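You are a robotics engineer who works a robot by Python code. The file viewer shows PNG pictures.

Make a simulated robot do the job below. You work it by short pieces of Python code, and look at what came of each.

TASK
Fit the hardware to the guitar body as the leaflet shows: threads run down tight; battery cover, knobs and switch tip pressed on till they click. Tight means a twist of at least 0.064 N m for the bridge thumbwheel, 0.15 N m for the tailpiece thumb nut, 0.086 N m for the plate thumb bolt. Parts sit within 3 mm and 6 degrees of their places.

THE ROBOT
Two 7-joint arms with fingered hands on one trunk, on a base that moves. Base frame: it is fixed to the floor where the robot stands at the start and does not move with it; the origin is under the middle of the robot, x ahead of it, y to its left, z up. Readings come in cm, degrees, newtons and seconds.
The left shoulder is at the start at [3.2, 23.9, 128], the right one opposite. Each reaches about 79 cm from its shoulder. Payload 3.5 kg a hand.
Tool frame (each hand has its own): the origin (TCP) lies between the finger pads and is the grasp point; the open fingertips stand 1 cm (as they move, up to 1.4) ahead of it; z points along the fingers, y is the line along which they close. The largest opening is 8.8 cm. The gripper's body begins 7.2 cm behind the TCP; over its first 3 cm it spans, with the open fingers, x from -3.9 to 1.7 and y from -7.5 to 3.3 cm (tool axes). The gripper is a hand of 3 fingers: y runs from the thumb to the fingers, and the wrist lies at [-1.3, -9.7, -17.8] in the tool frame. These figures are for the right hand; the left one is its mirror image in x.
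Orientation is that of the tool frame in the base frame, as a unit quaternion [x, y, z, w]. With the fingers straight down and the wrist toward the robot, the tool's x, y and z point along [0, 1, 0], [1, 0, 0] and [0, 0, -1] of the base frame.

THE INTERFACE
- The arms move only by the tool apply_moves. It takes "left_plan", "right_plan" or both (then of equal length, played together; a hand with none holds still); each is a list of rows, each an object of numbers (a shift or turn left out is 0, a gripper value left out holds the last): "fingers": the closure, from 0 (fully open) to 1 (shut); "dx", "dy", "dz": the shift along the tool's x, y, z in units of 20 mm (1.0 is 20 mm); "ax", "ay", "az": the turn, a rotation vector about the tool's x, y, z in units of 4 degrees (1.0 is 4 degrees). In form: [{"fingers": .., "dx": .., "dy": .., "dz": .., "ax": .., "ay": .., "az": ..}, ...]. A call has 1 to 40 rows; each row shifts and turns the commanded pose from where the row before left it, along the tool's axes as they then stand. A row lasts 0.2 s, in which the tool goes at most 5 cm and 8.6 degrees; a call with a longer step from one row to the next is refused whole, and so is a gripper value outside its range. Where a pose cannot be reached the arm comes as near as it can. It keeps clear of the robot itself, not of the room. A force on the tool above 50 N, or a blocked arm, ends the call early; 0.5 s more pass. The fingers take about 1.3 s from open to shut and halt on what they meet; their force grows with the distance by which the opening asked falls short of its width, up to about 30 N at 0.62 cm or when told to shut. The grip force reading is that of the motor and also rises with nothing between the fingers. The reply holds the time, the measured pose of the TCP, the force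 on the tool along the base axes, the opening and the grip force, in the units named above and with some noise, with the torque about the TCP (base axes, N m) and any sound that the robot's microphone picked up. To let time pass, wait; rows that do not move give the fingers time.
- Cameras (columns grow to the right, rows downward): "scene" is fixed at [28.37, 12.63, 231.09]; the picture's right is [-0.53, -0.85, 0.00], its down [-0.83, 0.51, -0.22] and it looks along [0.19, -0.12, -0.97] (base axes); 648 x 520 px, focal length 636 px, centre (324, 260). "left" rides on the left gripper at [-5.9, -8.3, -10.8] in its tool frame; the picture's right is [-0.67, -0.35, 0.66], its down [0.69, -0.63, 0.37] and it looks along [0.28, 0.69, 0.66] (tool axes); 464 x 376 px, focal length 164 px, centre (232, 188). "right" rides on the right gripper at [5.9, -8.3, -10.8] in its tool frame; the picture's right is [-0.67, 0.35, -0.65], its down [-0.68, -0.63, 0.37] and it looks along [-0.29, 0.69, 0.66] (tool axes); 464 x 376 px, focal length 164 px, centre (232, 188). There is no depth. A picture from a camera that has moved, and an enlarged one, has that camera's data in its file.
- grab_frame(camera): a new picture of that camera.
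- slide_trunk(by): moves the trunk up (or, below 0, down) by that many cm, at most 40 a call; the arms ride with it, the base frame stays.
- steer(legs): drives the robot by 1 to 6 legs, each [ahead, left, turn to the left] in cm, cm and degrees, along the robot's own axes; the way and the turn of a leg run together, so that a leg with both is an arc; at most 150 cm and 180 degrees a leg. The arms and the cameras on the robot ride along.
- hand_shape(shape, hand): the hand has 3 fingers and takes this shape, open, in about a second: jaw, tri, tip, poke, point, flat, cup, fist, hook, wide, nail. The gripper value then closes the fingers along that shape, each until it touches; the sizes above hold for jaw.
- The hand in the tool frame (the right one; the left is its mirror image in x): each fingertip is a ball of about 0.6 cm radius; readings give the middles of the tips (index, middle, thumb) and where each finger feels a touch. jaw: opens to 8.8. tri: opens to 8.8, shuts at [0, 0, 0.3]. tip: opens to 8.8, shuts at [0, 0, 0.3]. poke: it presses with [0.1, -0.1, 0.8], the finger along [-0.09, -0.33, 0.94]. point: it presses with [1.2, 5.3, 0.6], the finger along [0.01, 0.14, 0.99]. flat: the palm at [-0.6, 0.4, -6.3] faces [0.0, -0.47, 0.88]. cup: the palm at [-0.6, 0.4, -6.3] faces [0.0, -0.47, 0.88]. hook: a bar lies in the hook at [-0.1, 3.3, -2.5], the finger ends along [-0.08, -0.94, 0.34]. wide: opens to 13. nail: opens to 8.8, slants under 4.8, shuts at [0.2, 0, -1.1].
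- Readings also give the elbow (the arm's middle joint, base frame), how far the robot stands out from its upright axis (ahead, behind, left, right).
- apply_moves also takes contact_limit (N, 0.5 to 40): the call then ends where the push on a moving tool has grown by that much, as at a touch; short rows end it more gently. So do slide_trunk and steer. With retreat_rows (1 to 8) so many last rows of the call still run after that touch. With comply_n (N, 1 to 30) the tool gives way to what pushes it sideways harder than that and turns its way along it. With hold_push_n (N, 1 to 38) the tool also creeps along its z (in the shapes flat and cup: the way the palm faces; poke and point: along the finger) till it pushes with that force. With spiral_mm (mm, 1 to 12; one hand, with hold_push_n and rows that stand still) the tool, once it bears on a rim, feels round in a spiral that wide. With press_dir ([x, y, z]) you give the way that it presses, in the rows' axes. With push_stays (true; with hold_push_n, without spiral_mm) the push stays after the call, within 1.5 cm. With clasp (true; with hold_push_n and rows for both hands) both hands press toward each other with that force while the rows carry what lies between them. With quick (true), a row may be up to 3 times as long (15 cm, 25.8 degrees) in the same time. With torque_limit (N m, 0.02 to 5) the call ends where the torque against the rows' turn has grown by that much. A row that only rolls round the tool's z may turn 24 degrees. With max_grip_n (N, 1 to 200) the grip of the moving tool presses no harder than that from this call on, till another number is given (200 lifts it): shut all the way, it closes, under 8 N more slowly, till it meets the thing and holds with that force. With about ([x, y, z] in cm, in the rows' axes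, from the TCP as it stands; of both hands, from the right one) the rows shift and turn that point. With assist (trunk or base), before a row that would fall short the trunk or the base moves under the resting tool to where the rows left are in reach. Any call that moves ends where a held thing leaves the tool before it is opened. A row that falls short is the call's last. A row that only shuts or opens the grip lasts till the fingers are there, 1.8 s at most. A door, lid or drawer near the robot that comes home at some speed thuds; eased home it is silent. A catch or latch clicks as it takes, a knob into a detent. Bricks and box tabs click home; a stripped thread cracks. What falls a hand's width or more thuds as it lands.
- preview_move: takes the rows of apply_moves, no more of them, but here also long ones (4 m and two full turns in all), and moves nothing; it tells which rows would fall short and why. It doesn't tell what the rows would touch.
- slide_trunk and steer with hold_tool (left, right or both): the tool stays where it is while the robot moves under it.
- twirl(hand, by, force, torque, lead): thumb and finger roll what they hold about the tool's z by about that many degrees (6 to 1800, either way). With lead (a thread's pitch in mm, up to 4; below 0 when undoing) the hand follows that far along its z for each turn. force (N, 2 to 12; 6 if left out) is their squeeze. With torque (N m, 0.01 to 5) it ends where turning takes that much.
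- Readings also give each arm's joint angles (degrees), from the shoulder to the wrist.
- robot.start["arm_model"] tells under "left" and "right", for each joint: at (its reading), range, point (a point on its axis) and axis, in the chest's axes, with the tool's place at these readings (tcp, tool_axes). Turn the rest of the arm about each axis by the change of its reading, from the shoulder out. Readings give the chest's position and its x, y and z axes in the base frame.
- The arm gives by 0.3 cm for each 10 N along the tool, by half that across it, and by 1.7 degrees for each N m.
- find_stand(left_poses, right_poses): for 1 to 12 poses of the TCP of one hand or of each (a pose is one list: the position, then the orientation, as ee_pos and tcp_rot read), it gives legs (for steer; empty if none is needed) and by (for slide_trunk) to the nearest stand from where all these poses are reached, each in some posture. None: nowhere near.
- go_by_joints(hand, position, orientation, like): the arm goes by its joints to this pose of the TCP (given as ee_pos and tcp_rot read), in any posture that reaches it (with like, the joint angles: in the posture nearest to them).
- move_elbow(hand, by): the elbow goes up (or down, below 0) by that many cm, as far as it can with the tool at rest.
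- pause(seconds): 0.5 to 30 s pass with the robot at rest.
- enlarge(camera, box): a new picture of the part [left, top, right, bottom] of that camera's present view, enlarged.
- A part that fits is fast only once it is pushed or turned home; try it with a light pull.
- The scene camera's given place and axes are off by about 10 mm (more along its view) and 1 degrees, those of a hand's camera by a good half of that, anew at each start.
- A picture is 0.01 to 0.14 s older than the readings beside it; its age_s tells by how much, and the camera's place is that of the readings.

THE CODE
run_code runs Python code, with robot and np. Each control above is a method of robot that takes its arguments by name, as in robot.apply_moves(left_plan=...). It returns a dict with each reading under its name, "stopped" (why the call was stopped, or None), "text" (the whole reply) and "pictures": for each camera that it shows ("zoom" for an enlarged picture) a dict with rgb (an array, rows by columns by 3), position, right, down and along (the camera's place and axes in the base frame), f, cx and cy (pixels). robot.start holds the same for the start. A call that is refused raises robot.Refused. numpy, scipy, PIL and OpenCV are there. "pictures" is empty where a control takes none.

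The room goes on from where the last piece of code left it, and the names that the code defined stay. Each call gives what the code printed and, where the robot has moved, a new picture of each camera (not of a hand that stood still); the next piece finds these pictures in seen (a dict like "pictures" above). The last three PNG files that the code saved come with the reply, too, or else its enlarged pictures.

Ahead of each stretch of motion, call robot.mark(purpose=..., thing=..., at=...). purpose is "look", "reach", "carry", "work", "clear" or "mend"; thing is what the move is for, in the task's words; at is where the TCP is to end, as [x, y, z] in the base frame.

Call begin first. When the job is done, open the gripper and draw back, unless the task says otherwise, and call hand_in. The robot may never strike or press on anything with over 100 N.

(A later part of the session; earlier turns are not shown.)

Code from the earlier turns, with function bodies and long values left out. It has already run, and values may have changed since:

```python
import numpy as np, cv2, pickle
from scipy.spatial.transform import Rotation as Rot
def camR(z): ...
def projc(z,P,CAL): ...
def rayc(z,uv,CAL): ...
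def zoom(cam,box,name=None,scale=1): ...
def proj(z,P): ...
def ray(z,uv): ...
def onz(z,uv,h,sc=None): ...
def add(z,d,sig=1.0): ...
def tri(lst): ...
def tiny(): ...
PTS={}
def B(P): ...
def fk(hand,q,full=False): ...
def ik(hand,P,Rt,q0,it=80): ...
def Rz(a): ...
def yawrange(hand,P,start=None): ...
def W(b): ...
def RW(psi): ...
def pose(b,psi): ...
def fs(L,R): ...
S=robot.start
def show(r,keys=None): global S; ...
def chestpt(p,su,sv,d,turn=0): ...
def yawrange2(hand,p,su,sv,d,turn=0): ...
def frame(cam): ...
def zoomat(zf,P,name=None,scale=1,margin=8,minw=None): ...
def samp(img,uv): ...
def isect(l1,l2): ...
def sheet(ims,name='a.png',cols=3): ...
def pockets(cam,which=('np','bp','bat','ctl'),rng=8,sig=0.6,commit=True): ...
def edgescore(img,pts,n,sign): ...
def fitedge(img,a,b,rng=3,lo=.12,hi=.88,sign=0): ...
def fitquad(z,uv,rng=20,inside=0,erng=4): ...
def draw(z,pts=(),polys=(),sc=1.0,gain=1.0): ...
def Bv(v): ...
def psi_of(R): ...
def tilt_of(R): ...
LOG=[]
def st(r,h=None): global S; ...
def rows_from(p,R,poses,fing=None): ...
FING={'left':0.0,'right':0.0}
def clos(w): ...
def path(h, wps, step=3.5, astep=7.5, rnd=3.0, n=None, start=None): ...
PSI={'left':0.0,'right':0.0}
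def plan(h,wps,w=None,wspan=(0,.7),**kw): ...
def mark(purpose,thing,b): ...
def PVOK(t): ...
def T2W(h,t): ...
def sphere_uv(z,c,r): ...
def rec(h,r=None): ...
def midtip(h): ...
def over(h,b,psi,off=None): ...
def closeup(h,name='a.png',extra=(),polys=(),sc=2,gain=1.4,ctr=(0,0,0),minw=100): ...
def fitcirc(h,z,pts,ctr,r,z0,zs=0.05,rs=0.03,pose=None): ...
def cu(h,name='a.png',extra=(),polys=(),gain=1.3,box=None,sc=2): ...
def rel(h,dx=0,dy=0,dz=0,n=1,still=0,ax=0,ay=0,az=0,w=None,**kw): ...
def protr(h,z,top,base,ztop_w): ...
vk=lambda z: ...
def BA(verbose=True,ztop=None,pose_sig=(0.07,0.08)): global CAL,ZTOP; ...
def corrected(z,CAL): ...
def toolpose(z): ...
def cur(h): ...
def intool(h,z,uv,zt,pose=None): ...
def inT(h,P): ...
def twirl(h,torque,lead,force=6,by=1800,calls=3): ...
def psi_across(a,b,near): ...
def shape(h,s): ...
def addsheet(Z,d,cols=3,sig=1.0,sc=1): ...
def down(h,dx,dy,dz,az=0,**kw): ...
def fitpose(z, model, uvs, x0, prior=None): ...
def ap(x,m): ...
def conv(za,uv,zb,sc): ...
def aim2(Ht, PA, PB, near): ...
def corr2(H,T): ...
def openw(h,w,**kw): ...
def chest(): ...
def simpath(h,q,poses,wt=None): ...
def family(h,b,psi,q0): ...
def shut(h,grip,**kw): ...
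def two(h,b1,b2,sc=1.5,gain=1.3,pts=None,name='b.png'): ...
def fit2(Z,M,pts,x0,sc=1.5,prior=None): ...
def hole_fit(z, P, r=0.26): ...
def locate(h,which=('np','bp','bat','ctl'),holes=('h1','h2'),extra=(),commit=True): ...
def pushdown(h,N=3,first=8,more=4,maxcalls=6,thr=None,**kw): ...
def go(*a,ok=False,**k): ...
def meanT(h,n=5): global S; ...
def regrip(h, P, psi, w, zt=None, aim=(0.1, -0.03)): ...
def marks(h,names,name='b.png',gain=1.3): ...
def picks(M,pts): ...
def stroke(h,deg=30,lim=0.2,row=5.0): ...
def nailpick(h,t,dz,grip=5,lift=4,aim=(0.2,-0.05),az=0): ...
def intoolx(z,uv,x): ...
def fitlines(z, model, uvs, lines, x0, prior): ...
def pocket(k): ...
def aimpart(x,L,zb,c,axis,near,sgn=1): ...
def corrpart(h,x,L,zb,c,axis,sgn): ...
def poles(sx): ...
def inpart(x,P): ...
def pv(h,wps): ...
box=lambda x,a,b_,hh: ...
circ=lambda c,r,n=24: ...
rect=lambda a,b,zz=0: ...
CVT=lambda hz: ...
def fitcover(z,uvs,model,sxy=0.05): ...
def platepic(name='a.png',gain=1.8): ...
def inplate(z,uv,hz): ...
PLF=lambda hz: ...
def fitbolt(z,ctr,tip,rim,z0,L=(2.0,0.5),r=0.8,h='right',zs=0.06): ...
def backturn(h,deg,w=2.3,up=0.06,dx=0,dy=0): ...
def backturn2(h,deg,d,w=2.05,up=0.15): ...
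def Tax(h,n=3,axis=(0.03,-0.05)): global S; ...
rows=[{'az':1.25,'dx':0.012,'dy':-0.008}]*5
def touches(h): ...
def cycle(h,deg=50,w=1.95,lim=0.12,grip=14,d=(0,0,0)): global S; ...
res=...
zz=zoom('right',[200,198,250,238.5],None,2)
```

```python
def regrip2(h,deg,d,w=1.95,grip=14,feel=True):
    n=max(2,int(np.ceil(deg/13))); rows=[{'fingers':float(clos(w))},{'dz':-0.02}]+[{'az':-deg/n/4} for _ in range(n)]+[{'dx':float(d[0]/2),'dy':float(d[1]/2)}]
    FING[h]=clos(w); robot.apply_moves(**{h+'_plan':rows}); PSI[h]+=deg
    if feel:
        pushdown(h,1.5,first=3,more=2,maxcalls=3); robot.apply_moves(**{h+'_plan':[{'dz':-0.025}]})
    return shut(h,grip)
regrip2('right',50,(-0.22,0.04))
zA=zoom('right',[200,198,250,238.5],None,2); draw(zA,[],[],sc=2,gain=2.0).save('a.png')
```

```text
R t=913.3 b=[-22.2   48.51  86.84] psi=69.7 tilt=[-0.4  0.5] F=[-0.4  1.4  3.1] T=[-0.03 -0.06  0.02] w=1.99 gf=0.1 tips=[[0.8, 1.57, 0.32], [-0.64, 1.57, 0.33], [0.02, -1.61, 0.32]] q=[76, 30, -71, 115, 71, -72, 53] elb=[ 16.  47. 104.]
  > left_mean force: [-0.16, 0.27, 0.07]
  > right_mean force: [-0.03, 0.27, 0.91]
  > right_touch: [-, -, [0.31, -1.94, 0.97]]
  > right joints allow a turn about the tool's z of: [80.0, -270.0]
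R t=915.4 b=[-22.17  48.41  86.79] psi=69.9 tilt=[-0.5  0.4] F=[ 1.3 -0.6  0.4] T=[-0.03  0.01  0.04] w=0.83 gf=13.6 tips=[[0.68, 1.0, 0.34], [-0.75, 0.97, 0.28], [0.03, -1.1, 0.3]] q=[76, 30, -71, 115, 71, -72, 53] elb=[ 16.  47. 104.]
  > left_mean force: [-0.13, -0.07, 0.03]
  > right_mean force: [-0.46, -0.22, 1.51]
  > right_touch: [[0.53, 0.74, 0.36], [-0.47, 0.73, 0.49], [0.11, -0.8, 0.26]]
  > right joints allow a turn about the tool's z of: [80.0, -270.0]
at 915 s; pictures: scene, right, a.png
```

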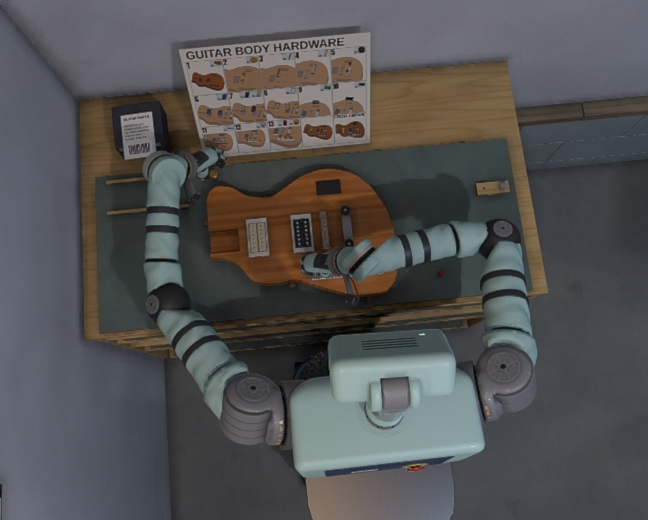

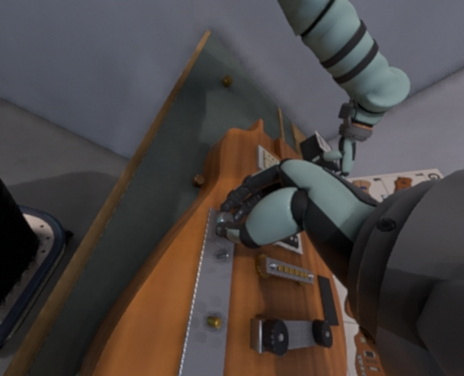

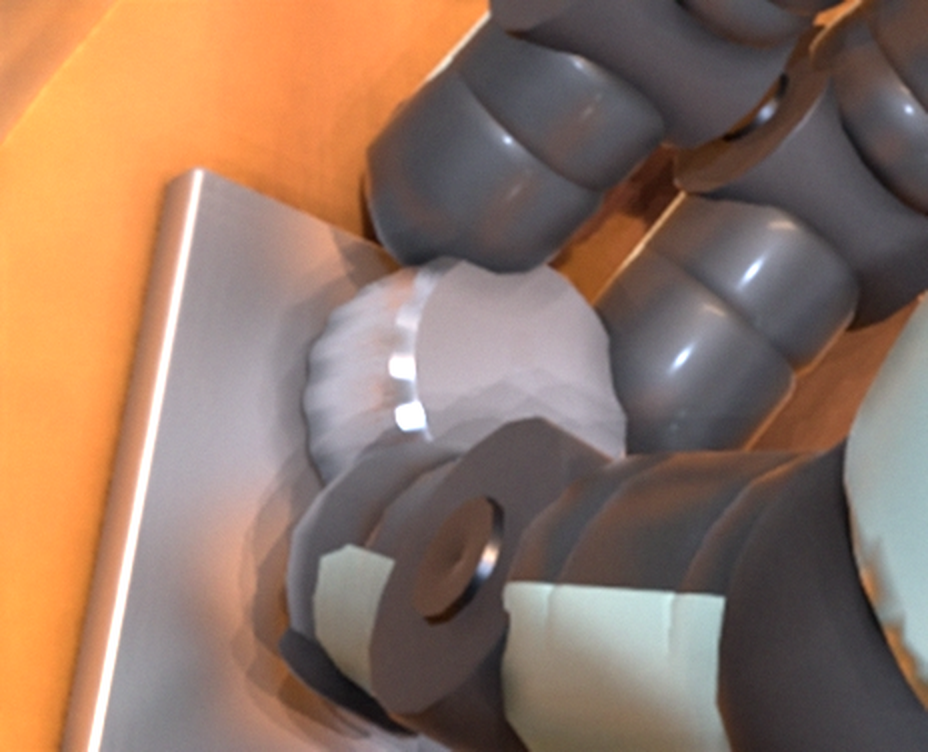

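```python
r=stroke('right',25,0.13)
Tm=Tax('right',2)
zz=zoom('right',[200,198,250,238.5],None,2); draw(zz,[],[],sc=2,gain=2.0).save('a.png')
```

```text
R t=916.9 b=[-22.27  48.6   86.95] psi=45.0 tilt=[-0.   0.3] F=[ 0.7 -1.9  0.1] T=[0.01 0.04 0.09] w=0.74 gf=14.0 tips=[[0.71, 0.86, 0.22], [-0.75, 0.97, 0.28], [-0.33, -1.13, 0.2]] q=[76, 25, -73, 119, 65, -92, 91] elb=[ 14.  47. 103.]
  > right_touch: [[0.53, 0.7, 0.25], [-0.52, 0.57, 0.46], [-0.19, -0.68, 0.25]]
  > right joints allow a turn about the tool's z of: [50.0, -300.0]
Tz [0.09 0.06 0.1 ] mean 0.083 F tool [ 1.032 -2.364 -0.017] gf 14.2 [[0.71, 0.86, 0.22], [-0.75, 0.97, 0.28], [-0.17, -1.09, 0.31]] [[0.51, 0.68, 0.29], [-0.51, 0.55, 0.46], [-0.13, -0.76, 0.3]]
at 918 s; pictures: scene, right, a.png
```

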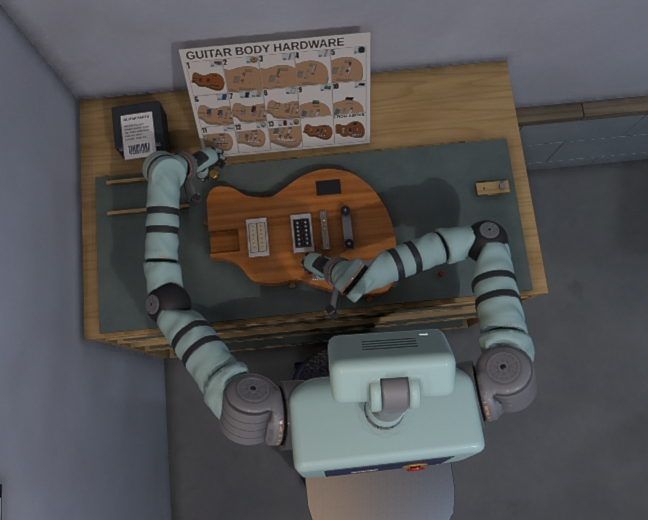

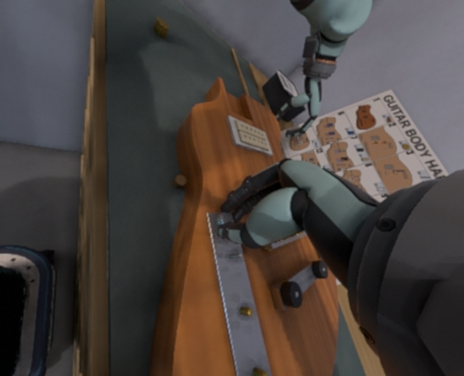

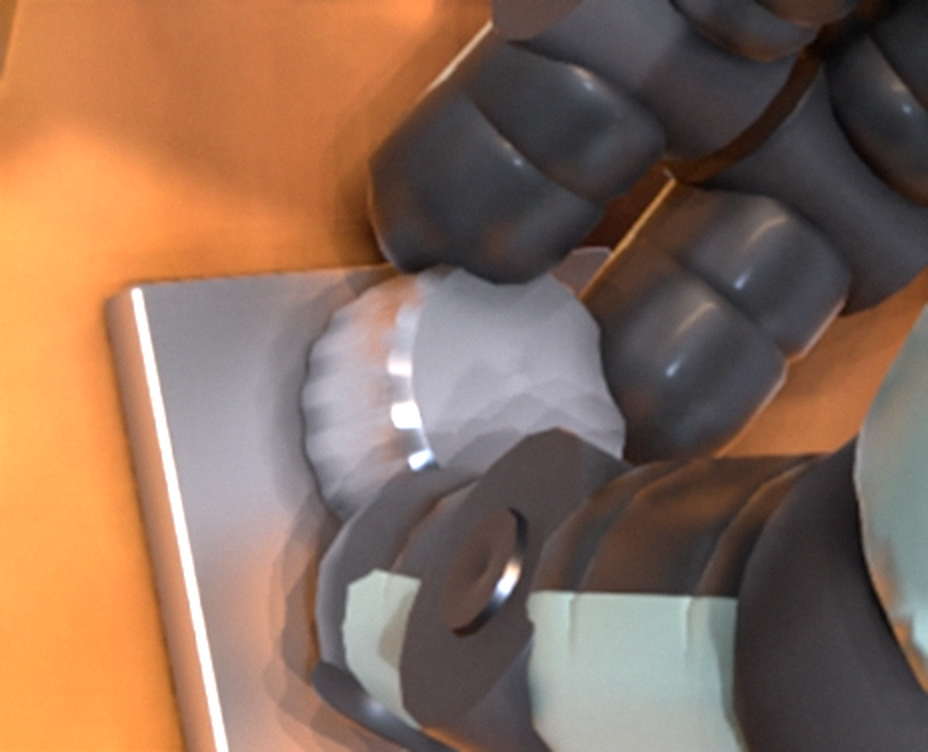

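```python
r=st(robot.apply_moves(right_plan=[{'az':1.25,'dy':-0.008}]*4,torque_limit=0.09),'right'); PSI['right']=psi_of(cur('right')[1])
Tm=Tax('right',3)
zz=zoom('right',[200,198,250,238.5],None,2); draw(zz,[],[],sc=2,gain=2.0).save('a.png')
```

```text
R t=919.2 b=[-22.01  48.4   86.91] psi=25.0 tilt=[-0.2  0.5] F=[ 2.5 -1.1  1.6] T=[0.02 0.01 0.12] w=0.68 gf=14.0 tips=[[0.71, 0.86, 0.22], [-0.75, 0.97, 0.28], [-0.16, -1.11, 0.29]] q=[77, 19, -75, 118, 69, -113, 120] elb=[ 11.  48. 103.]
  > right_touch: [[0.5, 0.72, 0.29], [-0.33, 0.71, 0.63], [-0.08, -0.58, 0.32]]
  > right joints allow a turn about the tool's z of: [30.0, -320.0]
Tz [0.12 0.13 0.1  0.1 ] mean 0.112 F tool [-2.507 -2.137 -1.199] gf 13.6 [[0.71, 0.86, 0.22], [-0.75, 0.97, 0.28], [-0.16, -1.11, 0.29]] [[0.52, 0.68, 0.33], [-0.31, 0.74, 0.6], [-0.1, -0.68, 0.24]]
at 921 s; pictures: scene, right, a.png
```

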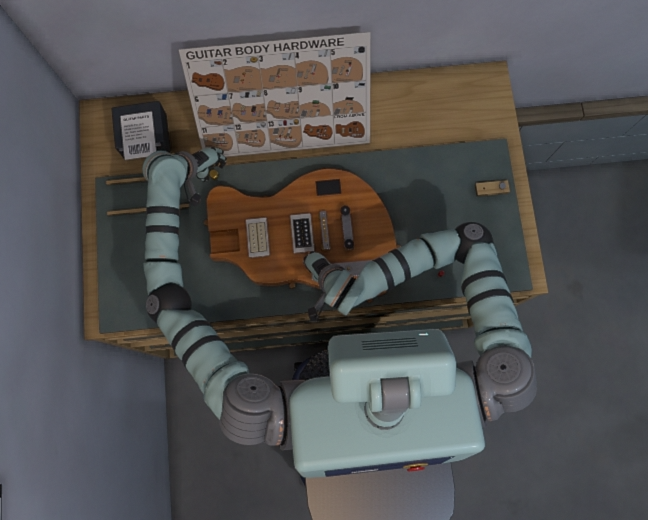

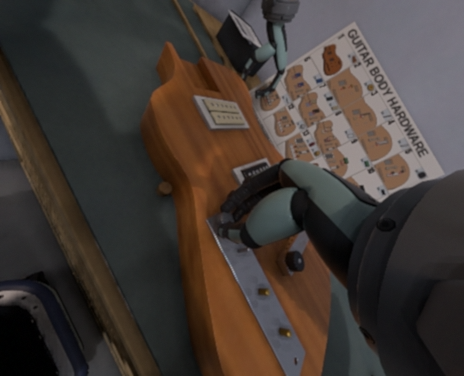

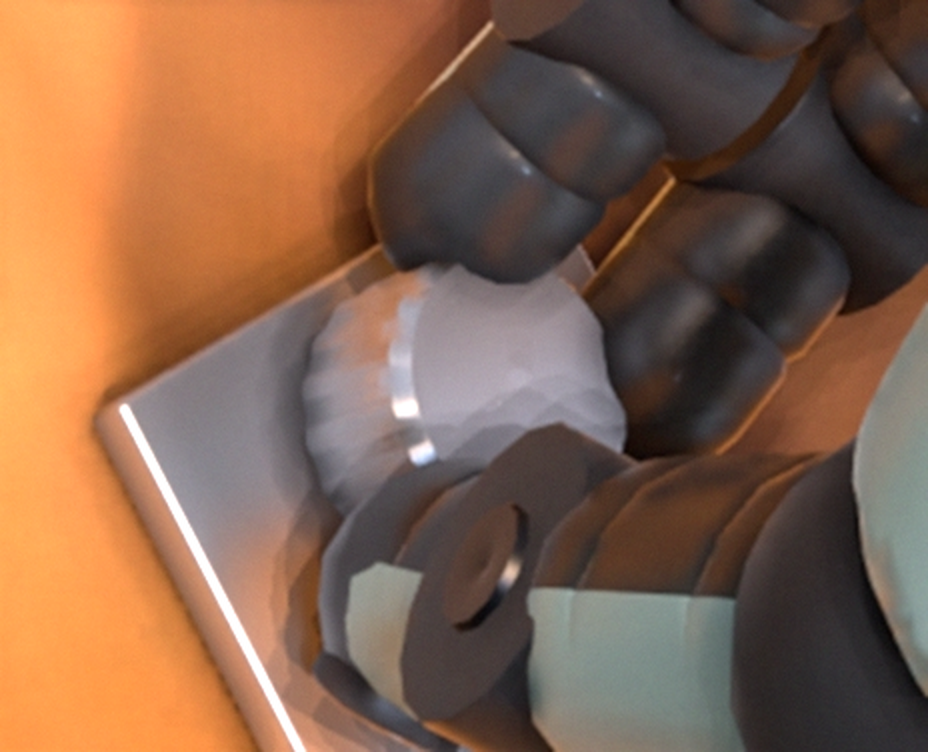

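```python
for tx in LOG:
    d=dict(l.split(': ',1) for l in tx.split('\n') if ': ' in l)
    tt=float(d['time_s'])
    if 27<tt<232 or 760<tt<841:
        R=Rot.from_quat(eval(d['right_tcp_rot'])).as_matrix()
        print(tt,np.round(B(np.array(eval(d['right_ee_pos']))),2),'psi %.0f'%psi_of(R),'T',d['right_wrist_torque'],'Fm',d.get('right_mean force'),'w',d['right_gripper_width'],d['right_finger_force'],d.get('right_touch'),d.get('fingers rolled',''),d.get('strokes',''),d.get('heard',''),d.get('stopped','')[:30])
```

```text
27.1 [-19.32  61.77  85.49] psi 20 T [-0.01, 0.02, -0.01] Fm [0.93, 0.19, 0.21] w 1.64 4.8 [[-0.12, 1.1, -0.74], -, [-0.14, -1.11, -0.77]]    
28.5 [-19.32  61.77  85.47] psi 20 T [0.0, 0.06, 0.02] Fm [3.52, -0.27, 2.59] w 1.63 4.9 [[-0.1, 1.17, -0.66], -, [-0.15, -1.12, -0.73]]    
30.7 [-18.91  61.78  85.29] psi 20 T [0.01, 0.02, -0.02] Fm None w 2.29 0.0 None    
78.4 [-18.97  61.83  85.13] psi 20 T [-0.01, -0.01, -0.01] Fm [2.45, -0.23, 0.14] w 2.44 0.0 None 720.0 23  
116.3 [-18.92  61.83  85.29] psi 20 T [-0.01, 0.0, 0.02] Fm None w 3.98 0.1 None 436.0 13  the twist at the wrist rose to
120.0 [20.48 74.7  82.83] psi 0 T [0.03, 0.0, -0.01] Fm None w 3.34 0.0 None    
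122.6 [20.34 74.9  80.68] psi 0 T [0.0, -0.09, -0.05] Fm [0.39, -1.03, 2.33] w 3.28 0.0 [[0.37, 1.96, -0.42], -, -]    
124.1 [20.35 74.85 80.73] psi 0 T [0.01, 0.03, -0.01] Fm [0.83, -0.28, 2.18] w 1.92 5.1 [[0.19, 1.11, -0.92], -, [0.03, -1.22, -0.88]]    
125.1 [20.27 74.84 82.94] psi 0 T [0.0, 0.03, 0.01] Fm None w 1.87 3.1 [[0.11, 1.12, -0.97], -, [0.0, -1.12, -0.95]]    
128.9 [-19.16  54.64  88.18] psi 20 T [-0.01, 0.0, 0.03] Fm None w 1.67 3.0 [[0.02, 1.08, -0.8], -, [-0.04, -1.11, -0.66]]    
134.8 [-19.13  54.46  85.33] psi 20 T [0.0, 0.04, 0.01] Fm [-0.62, 0.28, 0.39] w 1.75 4.7 [[0.04, 1.12, -0.96], -, [-0.06, -1.19, -0.71]]    
194.1 [-19.14  54.68  84.95] psi 20 T [0.01, 0.02, 0.0] Fm None w 2.58 0.1 None 1035.0 30  
222.4 [-19.09  54.55  85.53] psi 20 T [-0.01, -0.02, 0.02] Fm None w 3.91 0.0 None 183.0 7  the twist at the wrist rose to
223.5 [-19.2   54.61  90.25] psi 20 T [-0.01, 0.0, 0.03] Fm None w 3.91 0.0 None    
224.4 [-19.19  54.61  90.23] psi 20 T [-0.01, 0.04, 0.01] Fm None w 8.03 0.0 None    
228.8 [ 3.49 71.42 83.83] psi 99 T [-0.03, -0.01, 0.02] Fm None w 3.01 0.1 None    
229.8 [ 3.49 71.97 82.32] psi 99 T [0.05, -0.03, -0.01] Fm None w 3.0 0.1 [[0.86, 2.29, 1.01], [-0.66, 2.03, 0.98], [0.32, -2.63, 1.03]]    
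230.7 [ 3.28 71.8  82.22] psi 99 T [0.08, 0.0, -0.02] Fm [1.2, 1.34, 3.3] w 0.76 0.1 [[0.82, 1.05, 0.98], [-0.88, 0.57, 0.51], [0.0, -0.84, 0.29]]    
761.7 [-22.35  48.94  86.78] psi 45 T [-0.02, 0.01, 0.0] Fm None w 1.11 6.2 [[0.2, 0.63, -1.1], -, [0.2, -0.89, -1.13]]    
762.3 [-22.09  48.93  86.85] psi 45 T [-0.03, -0.03, 0.03] Fm None w 1.11 5.6 [[0.2, 0.57, -1.08], -, [0.22, -0.81, -1.09]]    
763.9 [-22.1   48.89  86.41] psi 45 T [0.0, 0.0, 0.0] Fm [0.14, -0.08, 0.62] w 1.12 5.8 [[0.27, 0.54, -1.02], -, [0.15, -0.9, -1.15]]    
764.5 [-22.19  48.78  86.28] psi 45 T [0.01, -0.01, -0.04] Fm None w 1.09 6.2 [[0.32, 0.72, -1.06], -, [0.22, -0.94, -1.2]]    
767.8 [-22.32  48.67  86.3 ] psi 45 T [-0.01, -0.02, 0.04] Fm [0.38, 0.17, 2.21] w 1.1 5.9 [[0.33, 0.68, -1.14], -, [0.24, -0.91, -1.23]]    
768.5 [-22.25  48.59  86.57] psi 45 T [-0.01, 0.01, -0.01] Fm None w 1.04 5.8 [[0.25, 0.73, -0.89], -, [0.17, -0.92, -1.15]]    
769.7 [-22.12  48.56  86.1 ] psi 45 T [-0.03, 0.01, -0.02] Fm [0.0, 0.48, -0.17] w 1.04 5.9 [[0.18, 0.75, -0.93], -, [0.19, -0.91, -1.19]]    
771.9 [-22.07  48.72  85.48] psi 45 T [0.01, 0.01, 0.02] Fm [-0.81, 0.79, 2.24] w 1.05 6.0 [[0.24, 0.62, -0.91], -, [0.15, -0.93, -1.05]]    
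840.4 [-22.71  49.09  85.89] psi 26 T [0.03, -0.02, 0.01] Fm [-0.65, -0.11, 0.2] w 2.54 0.0 [-, -, [-0.19, -1.66, -0.52]] 746.0 21  the twist at the wrist rose to
at 921 s; pictures: none, as the robot has not moved
```

```python
r=st(robot.apply_moves(right_plan=[{'az':1.25,'dy':-0.008,'dx':-0.006,'dz':-0.003}]*3,torque_limit=0.07),'right'); PSI['right']=psi_of(cur('right')[1])
Tm=Tax('right',4)
zz=zoom('right',[200,198,250,238.5],None,2); draw(zz,[],[],sc=2,gain=2.0).save('a.png')
```

```text
R t=921.7 b=[-22.13  48.44  86.83] psi=10.2 tilt=[-0.1  0.4] F=[ 0.8 -1.6  1. ] T=[0.01 0.   0.17] w=0.68 gf=14.2 tips=[[0.71, 0.86, 0.22], [-0.75, 0.97, 0.28], [-0.25, -0.99, 0.22]] q=[79, 15, -76, 115, 78, -128, 143] elb=[  8.  48. 103.]
  > right_touch: [[0.47, 0.67, 0.3], [-0.55, 0.59, 0.44], [-0.14, -0.71, 0.26]]
  > right joints allow a turn about the tool's z of: [20.0, -330.0]
Tz [0.17 0.17 0.12 0.12 0.11] mean 0.138 F tool [-3.4   -1.157 -0.491] gf 13.8 [[0.68, 1.08, 0.3], [-0.69, 0.8, 0.34], [-0.07, -1.0, 0.19]] [[0.56, 0.64, 0.33], [-0.43, 0.54, 0.53], [0.02, -0.67, 0.35]]
at 924 s; pictures: scene, right, a.png
```

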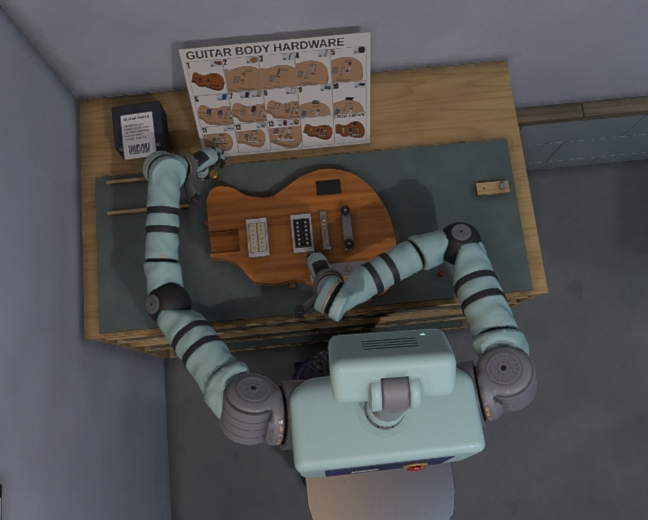

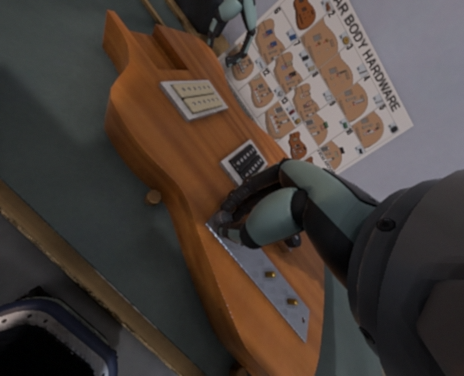

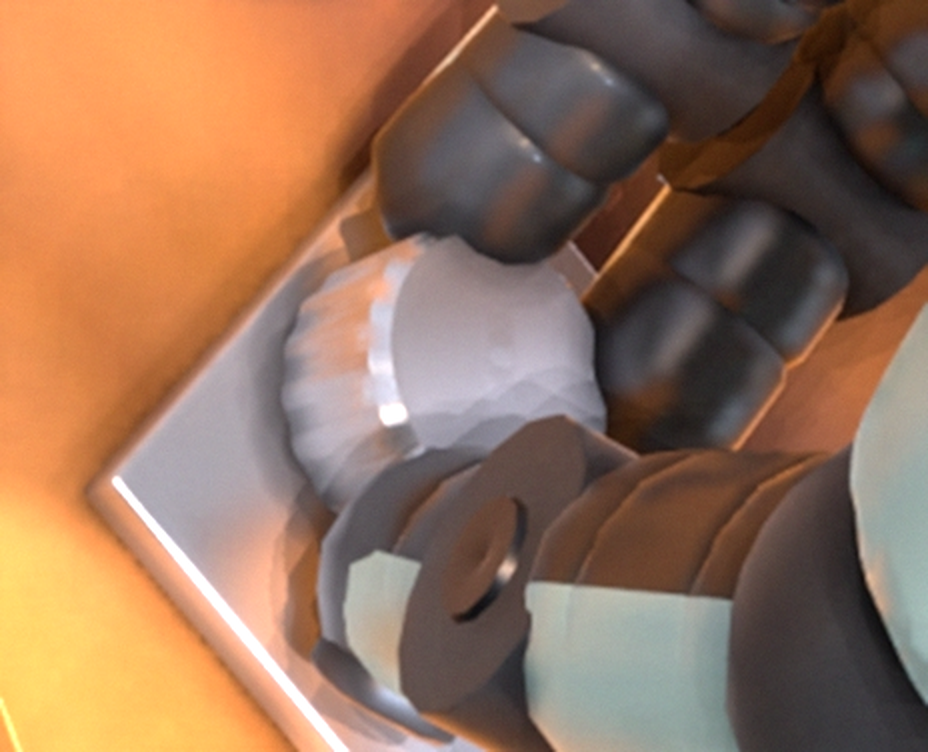

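```python
mark('clear','thumb bolt',(-22.1,48.5,89))
openw('right',2.0)
wN=B(PTS['bN']); wF=B(PTS['bF']); print(wN,wF)
xy=over('right',wN,103,(0.15,-0.05)); b0=B(cur('right')[0])
mark('reach','bridge thumbwheel',(*xy,85.1))
go('right',[(b0[0],b0[1],89.3,20),(*xy,89.8,103)],rnd=1.0,astep=8)
shape('right','nail')
go('right',[(*xy,88.0,103)],w=3.0,wspan=(0,.6),n=5)
zf=frame('right'); zw=zoomat(zf,[PTS['bN']-[0,0,1]],minw=110); zw['scale']=2.4
draw(zw,[proj(zw,PTS['bN'])[0]],[proj(zw,circ(np.r_[PTS['bN'][:2],86.02],1.13)),proj(zw,circ(np.r_[PTS['bN'][:2],85.47],1.13))],sc=2.4,gain=1.6).save('a.png')
```

```text
R t=925.4 b=[-22.06  48.45  86.82] psi=10.0 tilt=[-0.1  0.5] F=[-0.2 -1.1 -0.3] T=[ 0.02 -0.   -0.02] w=2.22 gf=0.0 tips=[[0.85, 1.68, 0.36], [-0.67, 1.56, 0.32], [-0.02, -1.71, 0.21]] q=[79, 15, -76, 115, 79, -128, 143] elb=[  8.  48. 103.]
  > left_mean force: [0.03, -0.04, 0.04]
  > right_mean force: [-1.35, -1.72, -0.06]
  > right joints allow a turn about the tool's z of: [20.0, -330.0]
[-19.078  54.542  87.562] [-19.067  61.936  87.563]
R t=928.4 b=[-19.1   54.65  89.71] psi=102.9 tilt=[-0.4 -0.4] F=[-0.5  0.8  1.1] T=[-0.01 -0.    0.02] w=2.25 gf=0.1 tips=[[0.85, 1.68, 0.36], [-0.81, 1.58, 0.29], [-0.02, -1.71, 0.21]] q=[75, 30, -58, 95, 112, -78, -8] elb=[ 17.  47. 104.]
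  > right joints allow a turn about the tool's z of: [120.0, -80.0]
R t=929.3 b=[-19.18  54.53  89.81] psi=102.8 tilt=[-0.2 -0.2] F=[-0.2  0.1  0.1] T=[-0.02 -0.01 -0.01] w=8.17 gf=0.1 tips=[[0.09, 4.93, 0.15], [-0.81, -0.32, -3.81], [0.02, -4.85, 0.16]] q=[75, 30, -58, 95, 112, -78, -8] elb=[ 17.  48. 104.]
R t=930.8 b=[-19.05  54.78  87.98] psi=102.7 tilt=[-0.2  0.2] F=[0.1 0.9 1. ] T=[-0.01 -0.   -0.02] w=3.49 gf=0.1 tips=[[0.15, 2.11, -1.04], [-0.79, -0.32, -3.94], [0.06, -2.45, -1.05]] q=[73, 30, -59, 94, 110, -77, -10] elb=[ 16.  47. 103.]
  > right joints allow a turn about the tool's z of: [120.0, -90.0]
at 931 s; pictures: scene, right, a.png
```

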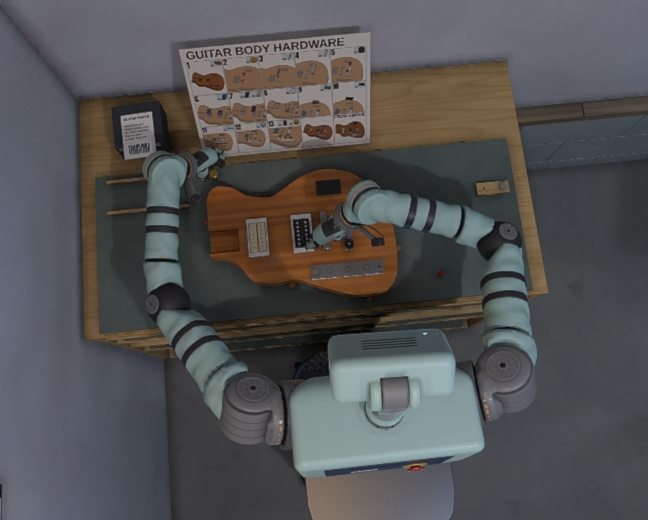

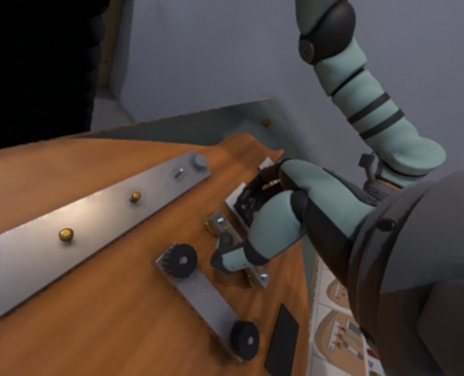

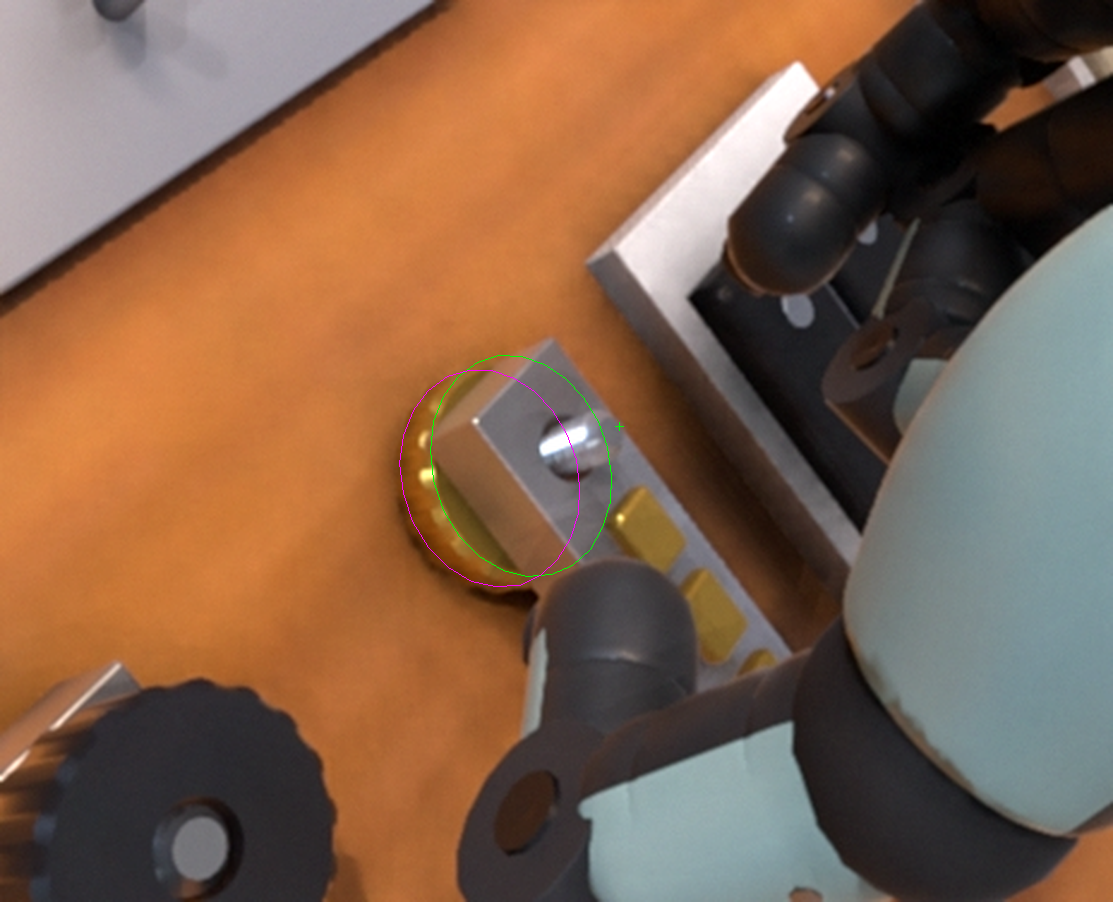

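```python
M=marks('right',['bN','tN','qsB','qsC'],gain=1.4)
print(S['right_fingertips'],[k for k in PTS])
```

```text
[[0.15, 2.11, -1.04], [-0.79, -0.32, -3.94], [0.06, -2.45, -1.05]] ['bF', 'bN', 'batFL', 'batFR', 'batNL', 'batNR', 'bolt1', 'bolt2', 'bpFL', 'bpFR', 'bpNL', 'bpNR', 'brF', 'brN', 'ctlFL', 'ctlFR', 'ctlNL', 'ctlNR', 'h1', 'h2', 'npFL', 'npFR', 'npNL', 'npNR', 'nutR', 'ph1', 'ph2', 'red', 'tF', 'w1', 'w2', 'tN', 'bFb', 'bNb', 'tNb', 'cov1', 'cov2', 'cov3', 'cov4', 'fR1', 'fR2', 'fR3', 'fR4', 'bFw', 'bNw', 'fL1', 'fL2', 'fL3', 'fL4', 'knobF', 'r1FL', 'r1FR', 'r1NL', 'r2NL', 'tpF', 'bt1', 'bt2', 'bt3', 'bt4', 'kA1', 'kA5', 'kB1', 'kB4', 'knobN', 'r1NR', 'tpN', 'tFb', 'nutL', 'r2FL', 'r2NR', 'cA1', 'cA6', 'cB1', 'cB6', 'kA6', 'kB6', 'r2FR', 'pFL', 'pNL', 'pNR', 'pbNL', 'sA', 'sB', 'kFL', 'kNL', 'kbNL', 'qFL', 'qFR', 'qNR', 'qh2', 'qsA', 'qsB', 'qNL', 'qh1', 'qsC', 'b1top']
at 931 s; pictures: b.png
```

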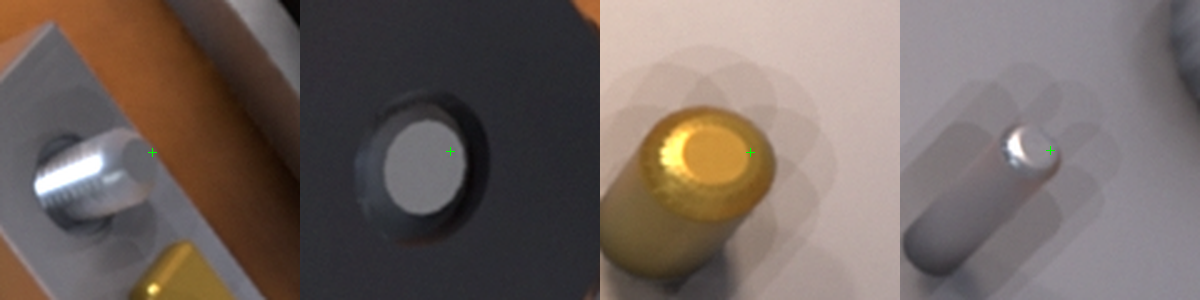

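```python
locate('right',which=(),holes=(),extra=picks(M,[(137,161),(425,167),(714,154),(1037,145)]))
t=inT('right',np.r_[PTS['bN'][:2],85.47]); print(t)
FING['right']=clos(2.68)
rows=[{'fingers':float(clos(2.68)),'dx':float(t[0]-0.15)/2,'dy':float(t[1]+0.05)/2,'dz':0.2},{'dz':0.35},{'dz':0.35},{'dz':0.3},{'dz':float(t[2]+0.45-0.25-2.4)/2}]
st(robot.apply_moves(right_plan=rows,contact_limit=4),'right')
zw=closeup('right','a.png',sc=2.2,ctr=(0,0,-0.8),minw=90,gain=1.7)
```

```text
locate right 4 corr [ 0.065 -0.001  0.164  0.011  0.023 -0.043] res {'bN': 1.7, 'tN': 0.5, 'qsB': 1.1, 'qsC': 2.7}
[ 0.332 -0.068  2.447]
R t=932.3 b=[-19.04  54.72  85.3 ] psi=102.8 tilt=[-0.2  0.2] F=[-0.   0.8  2.3] T=[-0.01 -0.02  0.03] w=2.68 gf=0.1 tips=[[0.19, 1.95, -1.06], [-0.75, -0.22, -3.93], [0.1, -2.01, -1.12]] q=[70, 29, -60, 93, 107, -75, -12] elb=[ 17.  46. 102.]
  > right_touch: [-, [-0.8, 0.08, -2.01], -]
  > right joints allow a turn about the tool's z of: [120.0, -220.0]
at 932 s; pictures: scene, right, a.png
```

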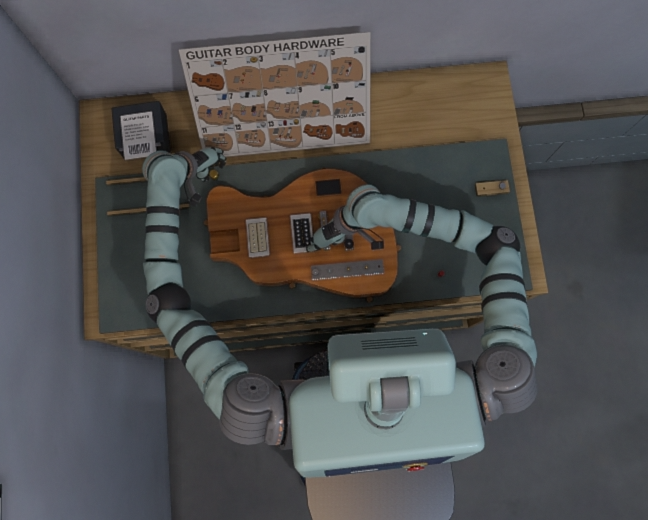

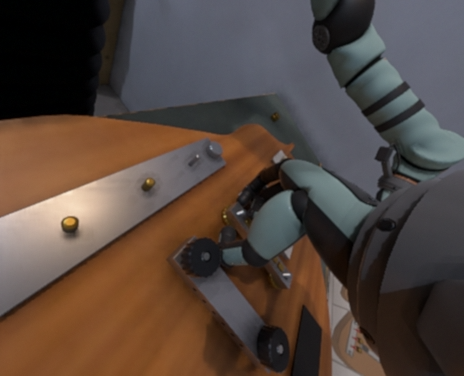

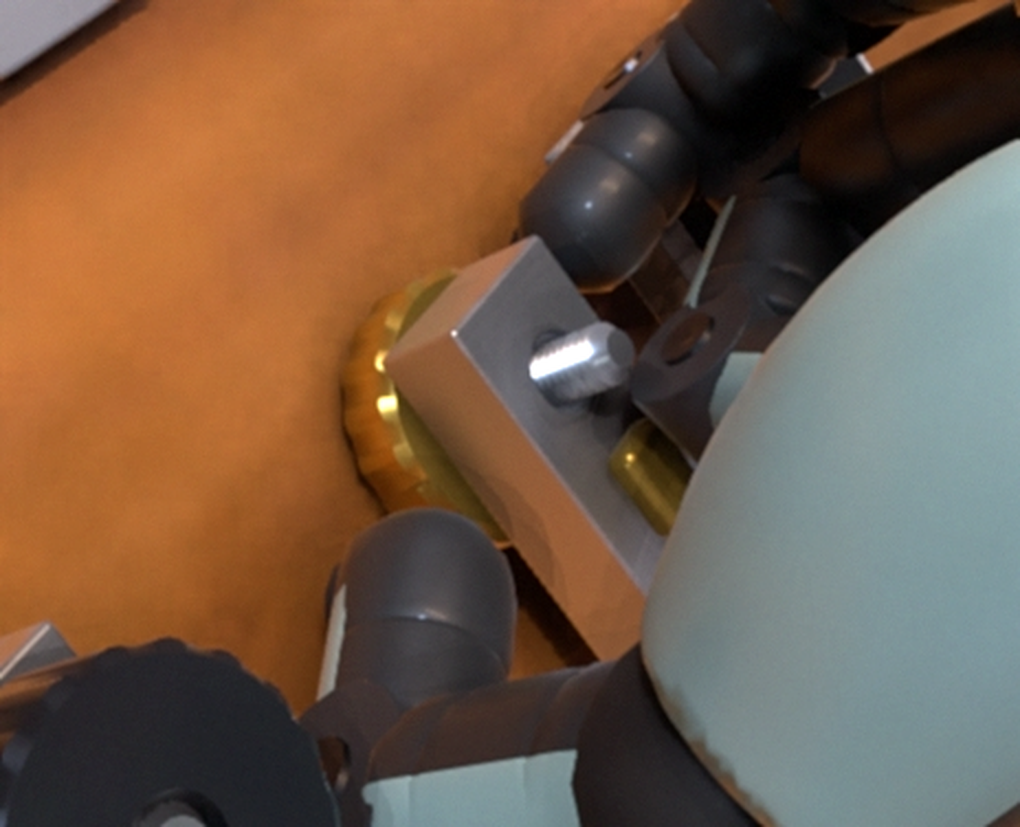

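```python
st(robot.apply_moves(right_plan=[{'dz':0.06},{'dz':0.05},{'dx':0},{'dx':0}]),'right')
```

```text
R t=933.5 b=[-19.07  54.61  85.31] psi=102.8 tilt=[-0.3  0.2] F=[-0.3  0.4  6.8] T=[-0.03  0.05  0.02] w=2.64 gf=0.1 tips=[[0.07, 1.9, -0.92], [-0.8, -0.41, -3.98], [0.1, -2.01, -1.12]] q=[70, 29, -60, 93, 107, -75, -13] elb=[ 17.  46. 101.]
  > left_mean force: [0.3, -0.03, 0.03]
  > right_mean force: [0.59, -0.16, 5.97]
  > right_touch: [[0.02, 2.92, -0.82], [-0.82, 0.01, -2.11], -]
  > right joints allow a turn about the tool's z of: [120.0, -220.0]
at 933 s; pictures: scene, 1268_zoom.png
```

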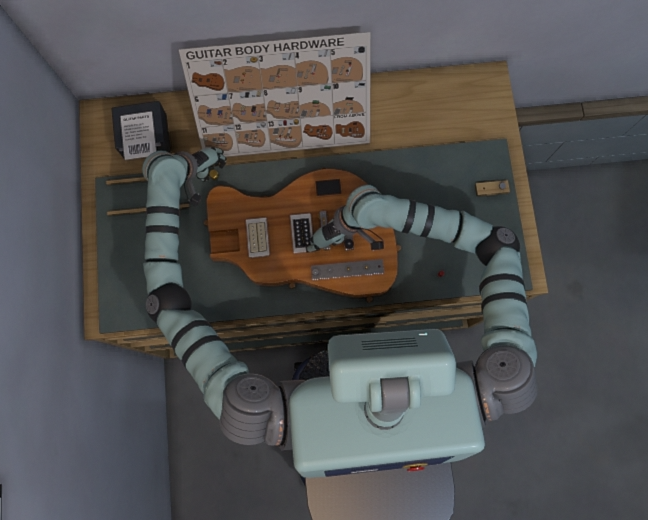

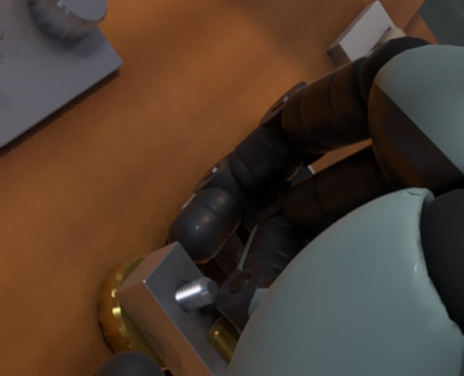

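```python
shut('right',10)
Tm=Tax('right',2)
zw=closeup('right','a.png',sc=2.2,ctr=(0,0,-0.8),minw=90,gain=1.7)
```

```text
R t=934.9 b=[-19.08  54.69  85.36] psi=103.2 tilt=[-0.1  0.2] F=[-2.8  1.9  5.3] T=[-0.01  0.09 -0.1 ] w=1.78 gf=10.1 tips=[[0.23, 1.37, -1.14], [-0.67, -0.31, -4.48], [0.22, -1.56, -1.22]] q=[70, 29, -60, 92, 108, -75, -13] elb=[ 16.  47. 101.]
  > left_mean force: [0.11, 0.1, -0.04]
  > right_mean force: [1.18, 1.12, 5.85]
  > right_touch: [[0.2, 1.09, -0.65], -, [-0.13, -1.17, -0.57]]
  > right joints allow a turn about the tool's z of: [120.0, -220.0]
Tz [-0.1  -0.03 -0.06] mean -0.063 F tool [-1.467  2.794 -6.395] gf 10.2 [[0.2, 1.38, -1.05], [-0.7, -0.22, -4.95], [0.29, -1.71, -1.02]] [[0.25, 1.13, -0.67], None, [-0.12, -1.2, -0.56]]
at 936 s; pictures: scene, right, a.png
```

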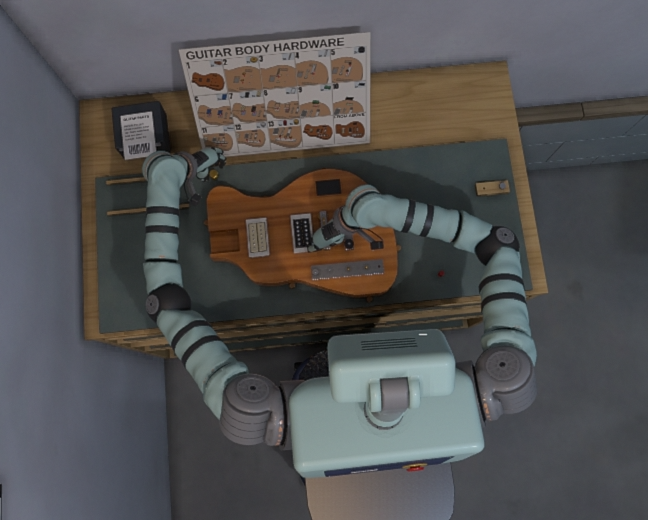

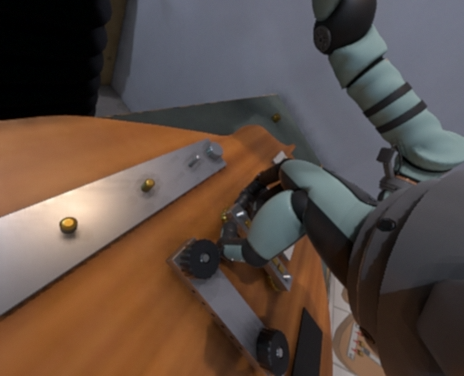

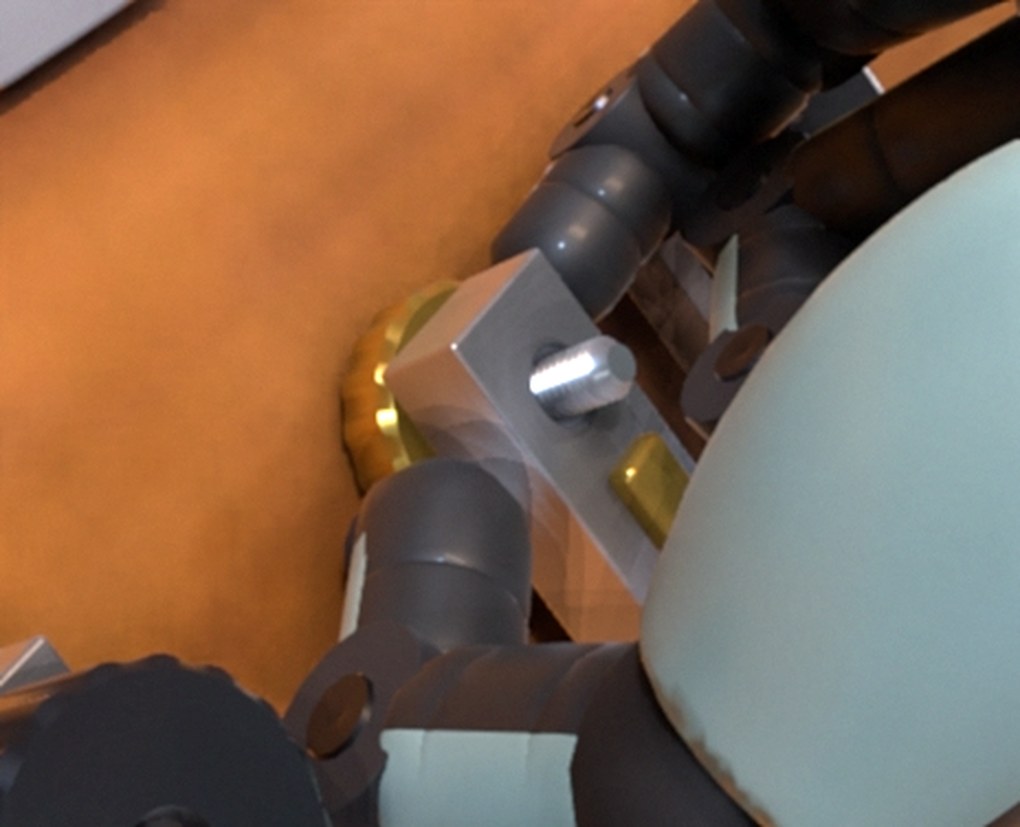

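```python
st(robot.apply_moves(right_plan=[{'dx':-0.025,'dy':0.02},{'dx':0},{'dx':0},{'dx':0},{'dx':0}],max_grip_n=2),'right')
zw=closeup('right','a.png',sc=2.2,ctr=(0,0,-0.8),minw=90,gain=1.7)
```

```text
R t=937.1 b=[-19.09  54.69  85.36] psi=103.3 tilt=[0.  0.2] F=[ 0.9 -0.3  7.2] T=[0.02 0.08 0.02] w=1.76 gf=2.3 tips=[[0.23, 1.42, -1.14], [-0.68, -0.29, -4.55], [0.19, -1.62, -1.19]] q=[70, 28, -60, 92, 108, -75, -13] elb=[ 17.  46. 101.]
  > left_mean force: [0.36, -0.28, -0.02]
  > right_mean force: [0.49, -0.13, 6.26]
  > right_touch: [[0.19, 1.08, -0.83], -, [-0.01, -1.21, -0.59]]
  > right joints allow a turn about the tool's z of: [120.0, -220.0]
at 937 s; pictures: scene, a.png
```

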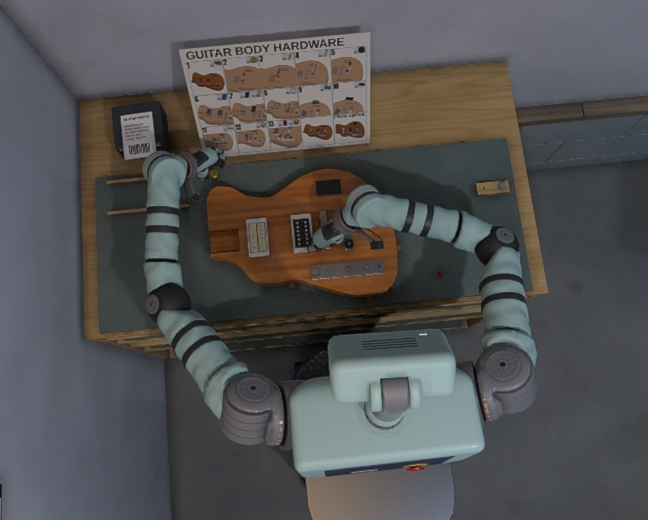

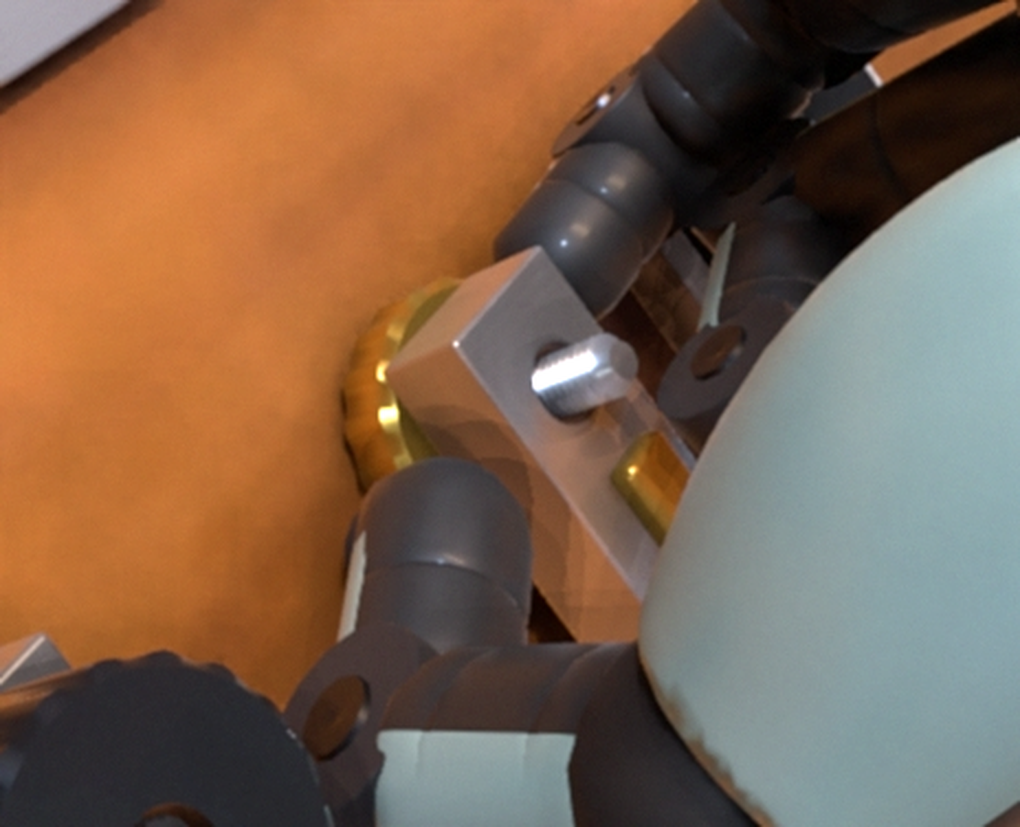

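```python
mark('work','bridge thumbwheel',(wN[0],wN[1],85.3))
r=robot.apply_moves(right_plan=[{'dx':0}]*3,max_grip_n=10); st(r,'right')
zA=zoom('right',[205,200,250,236.5],None,1.5); draw(zA,sc=1.5,gain=2).save('b.png')
r=stroke('right',20,0.13)
Tm=Tax('right',2)
zB=zoom('right',[205,200,250,236.5],None,1.5); draw(zB,sc=1.5,gain=2).save('a.png')
```

```text
R t=937.9 b=[-19.15  54.79  85.35] psi=103.2 tilt=[-0.  0.] F=[-1.4  1.2  6.8] T=[-0.06  0.1  -0.1 ] w=1.67 gf=10.2 tips=[[0.26, 1.44, -1.01], [-0.72, -0.3, -4.76], [0.26, -1.62, -1.16]] q=[70, 28, -60, 92, 108, -75, -13] elb=[ 16.  47. 102.]
  > left_mean force: [0.12, -0.25, 0.09]
  > right_mean force: [1.08, -0.35, 5.98]
  > right_touch: [[0.32, 1.09, -0.72], -, [0.02, -1.23, -0.58]]
  > right joints allow a turn about the tool's z of: [120.0, -220.0]
R t=939.1 b=[-19.29  54.5   85.37] psi=83.3 tilt=[-0.2  0.1] F=[ 0.2 -0.1  6.9] T=[0.01 0.06 0.13] w=1.6 gf=10.1 tips=[[0.25, 1.34, -1.04], [-0.7, -0.12, -4.9], [-0.13, -1.63, -1.3]] q=[69, 31, -62, 101, 89, -69, 13] elb=[ 18.  46. 101.]
  > right_touch: [[-0.13, 0.81, -0.66], -, [-0.16, -1.08, -0.71]]
  > right joints allow a turn about the tool's z of: [100.0, -240.0]
Tz [0.13 0.1  0.14] mean 0.123 F tool [-0.235 -0.426 -7.276] gf 9.5 [[0.25, 1.34, -1.04], [-0.7, -0.12, -4.9], [-0.04, -1.65, -1.17]] [[0.01, 0.85, -0.63], None, [-0.19, -1.16, -0.72]]
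at 940 s; pictures: scene, right, b.png, a.png
```

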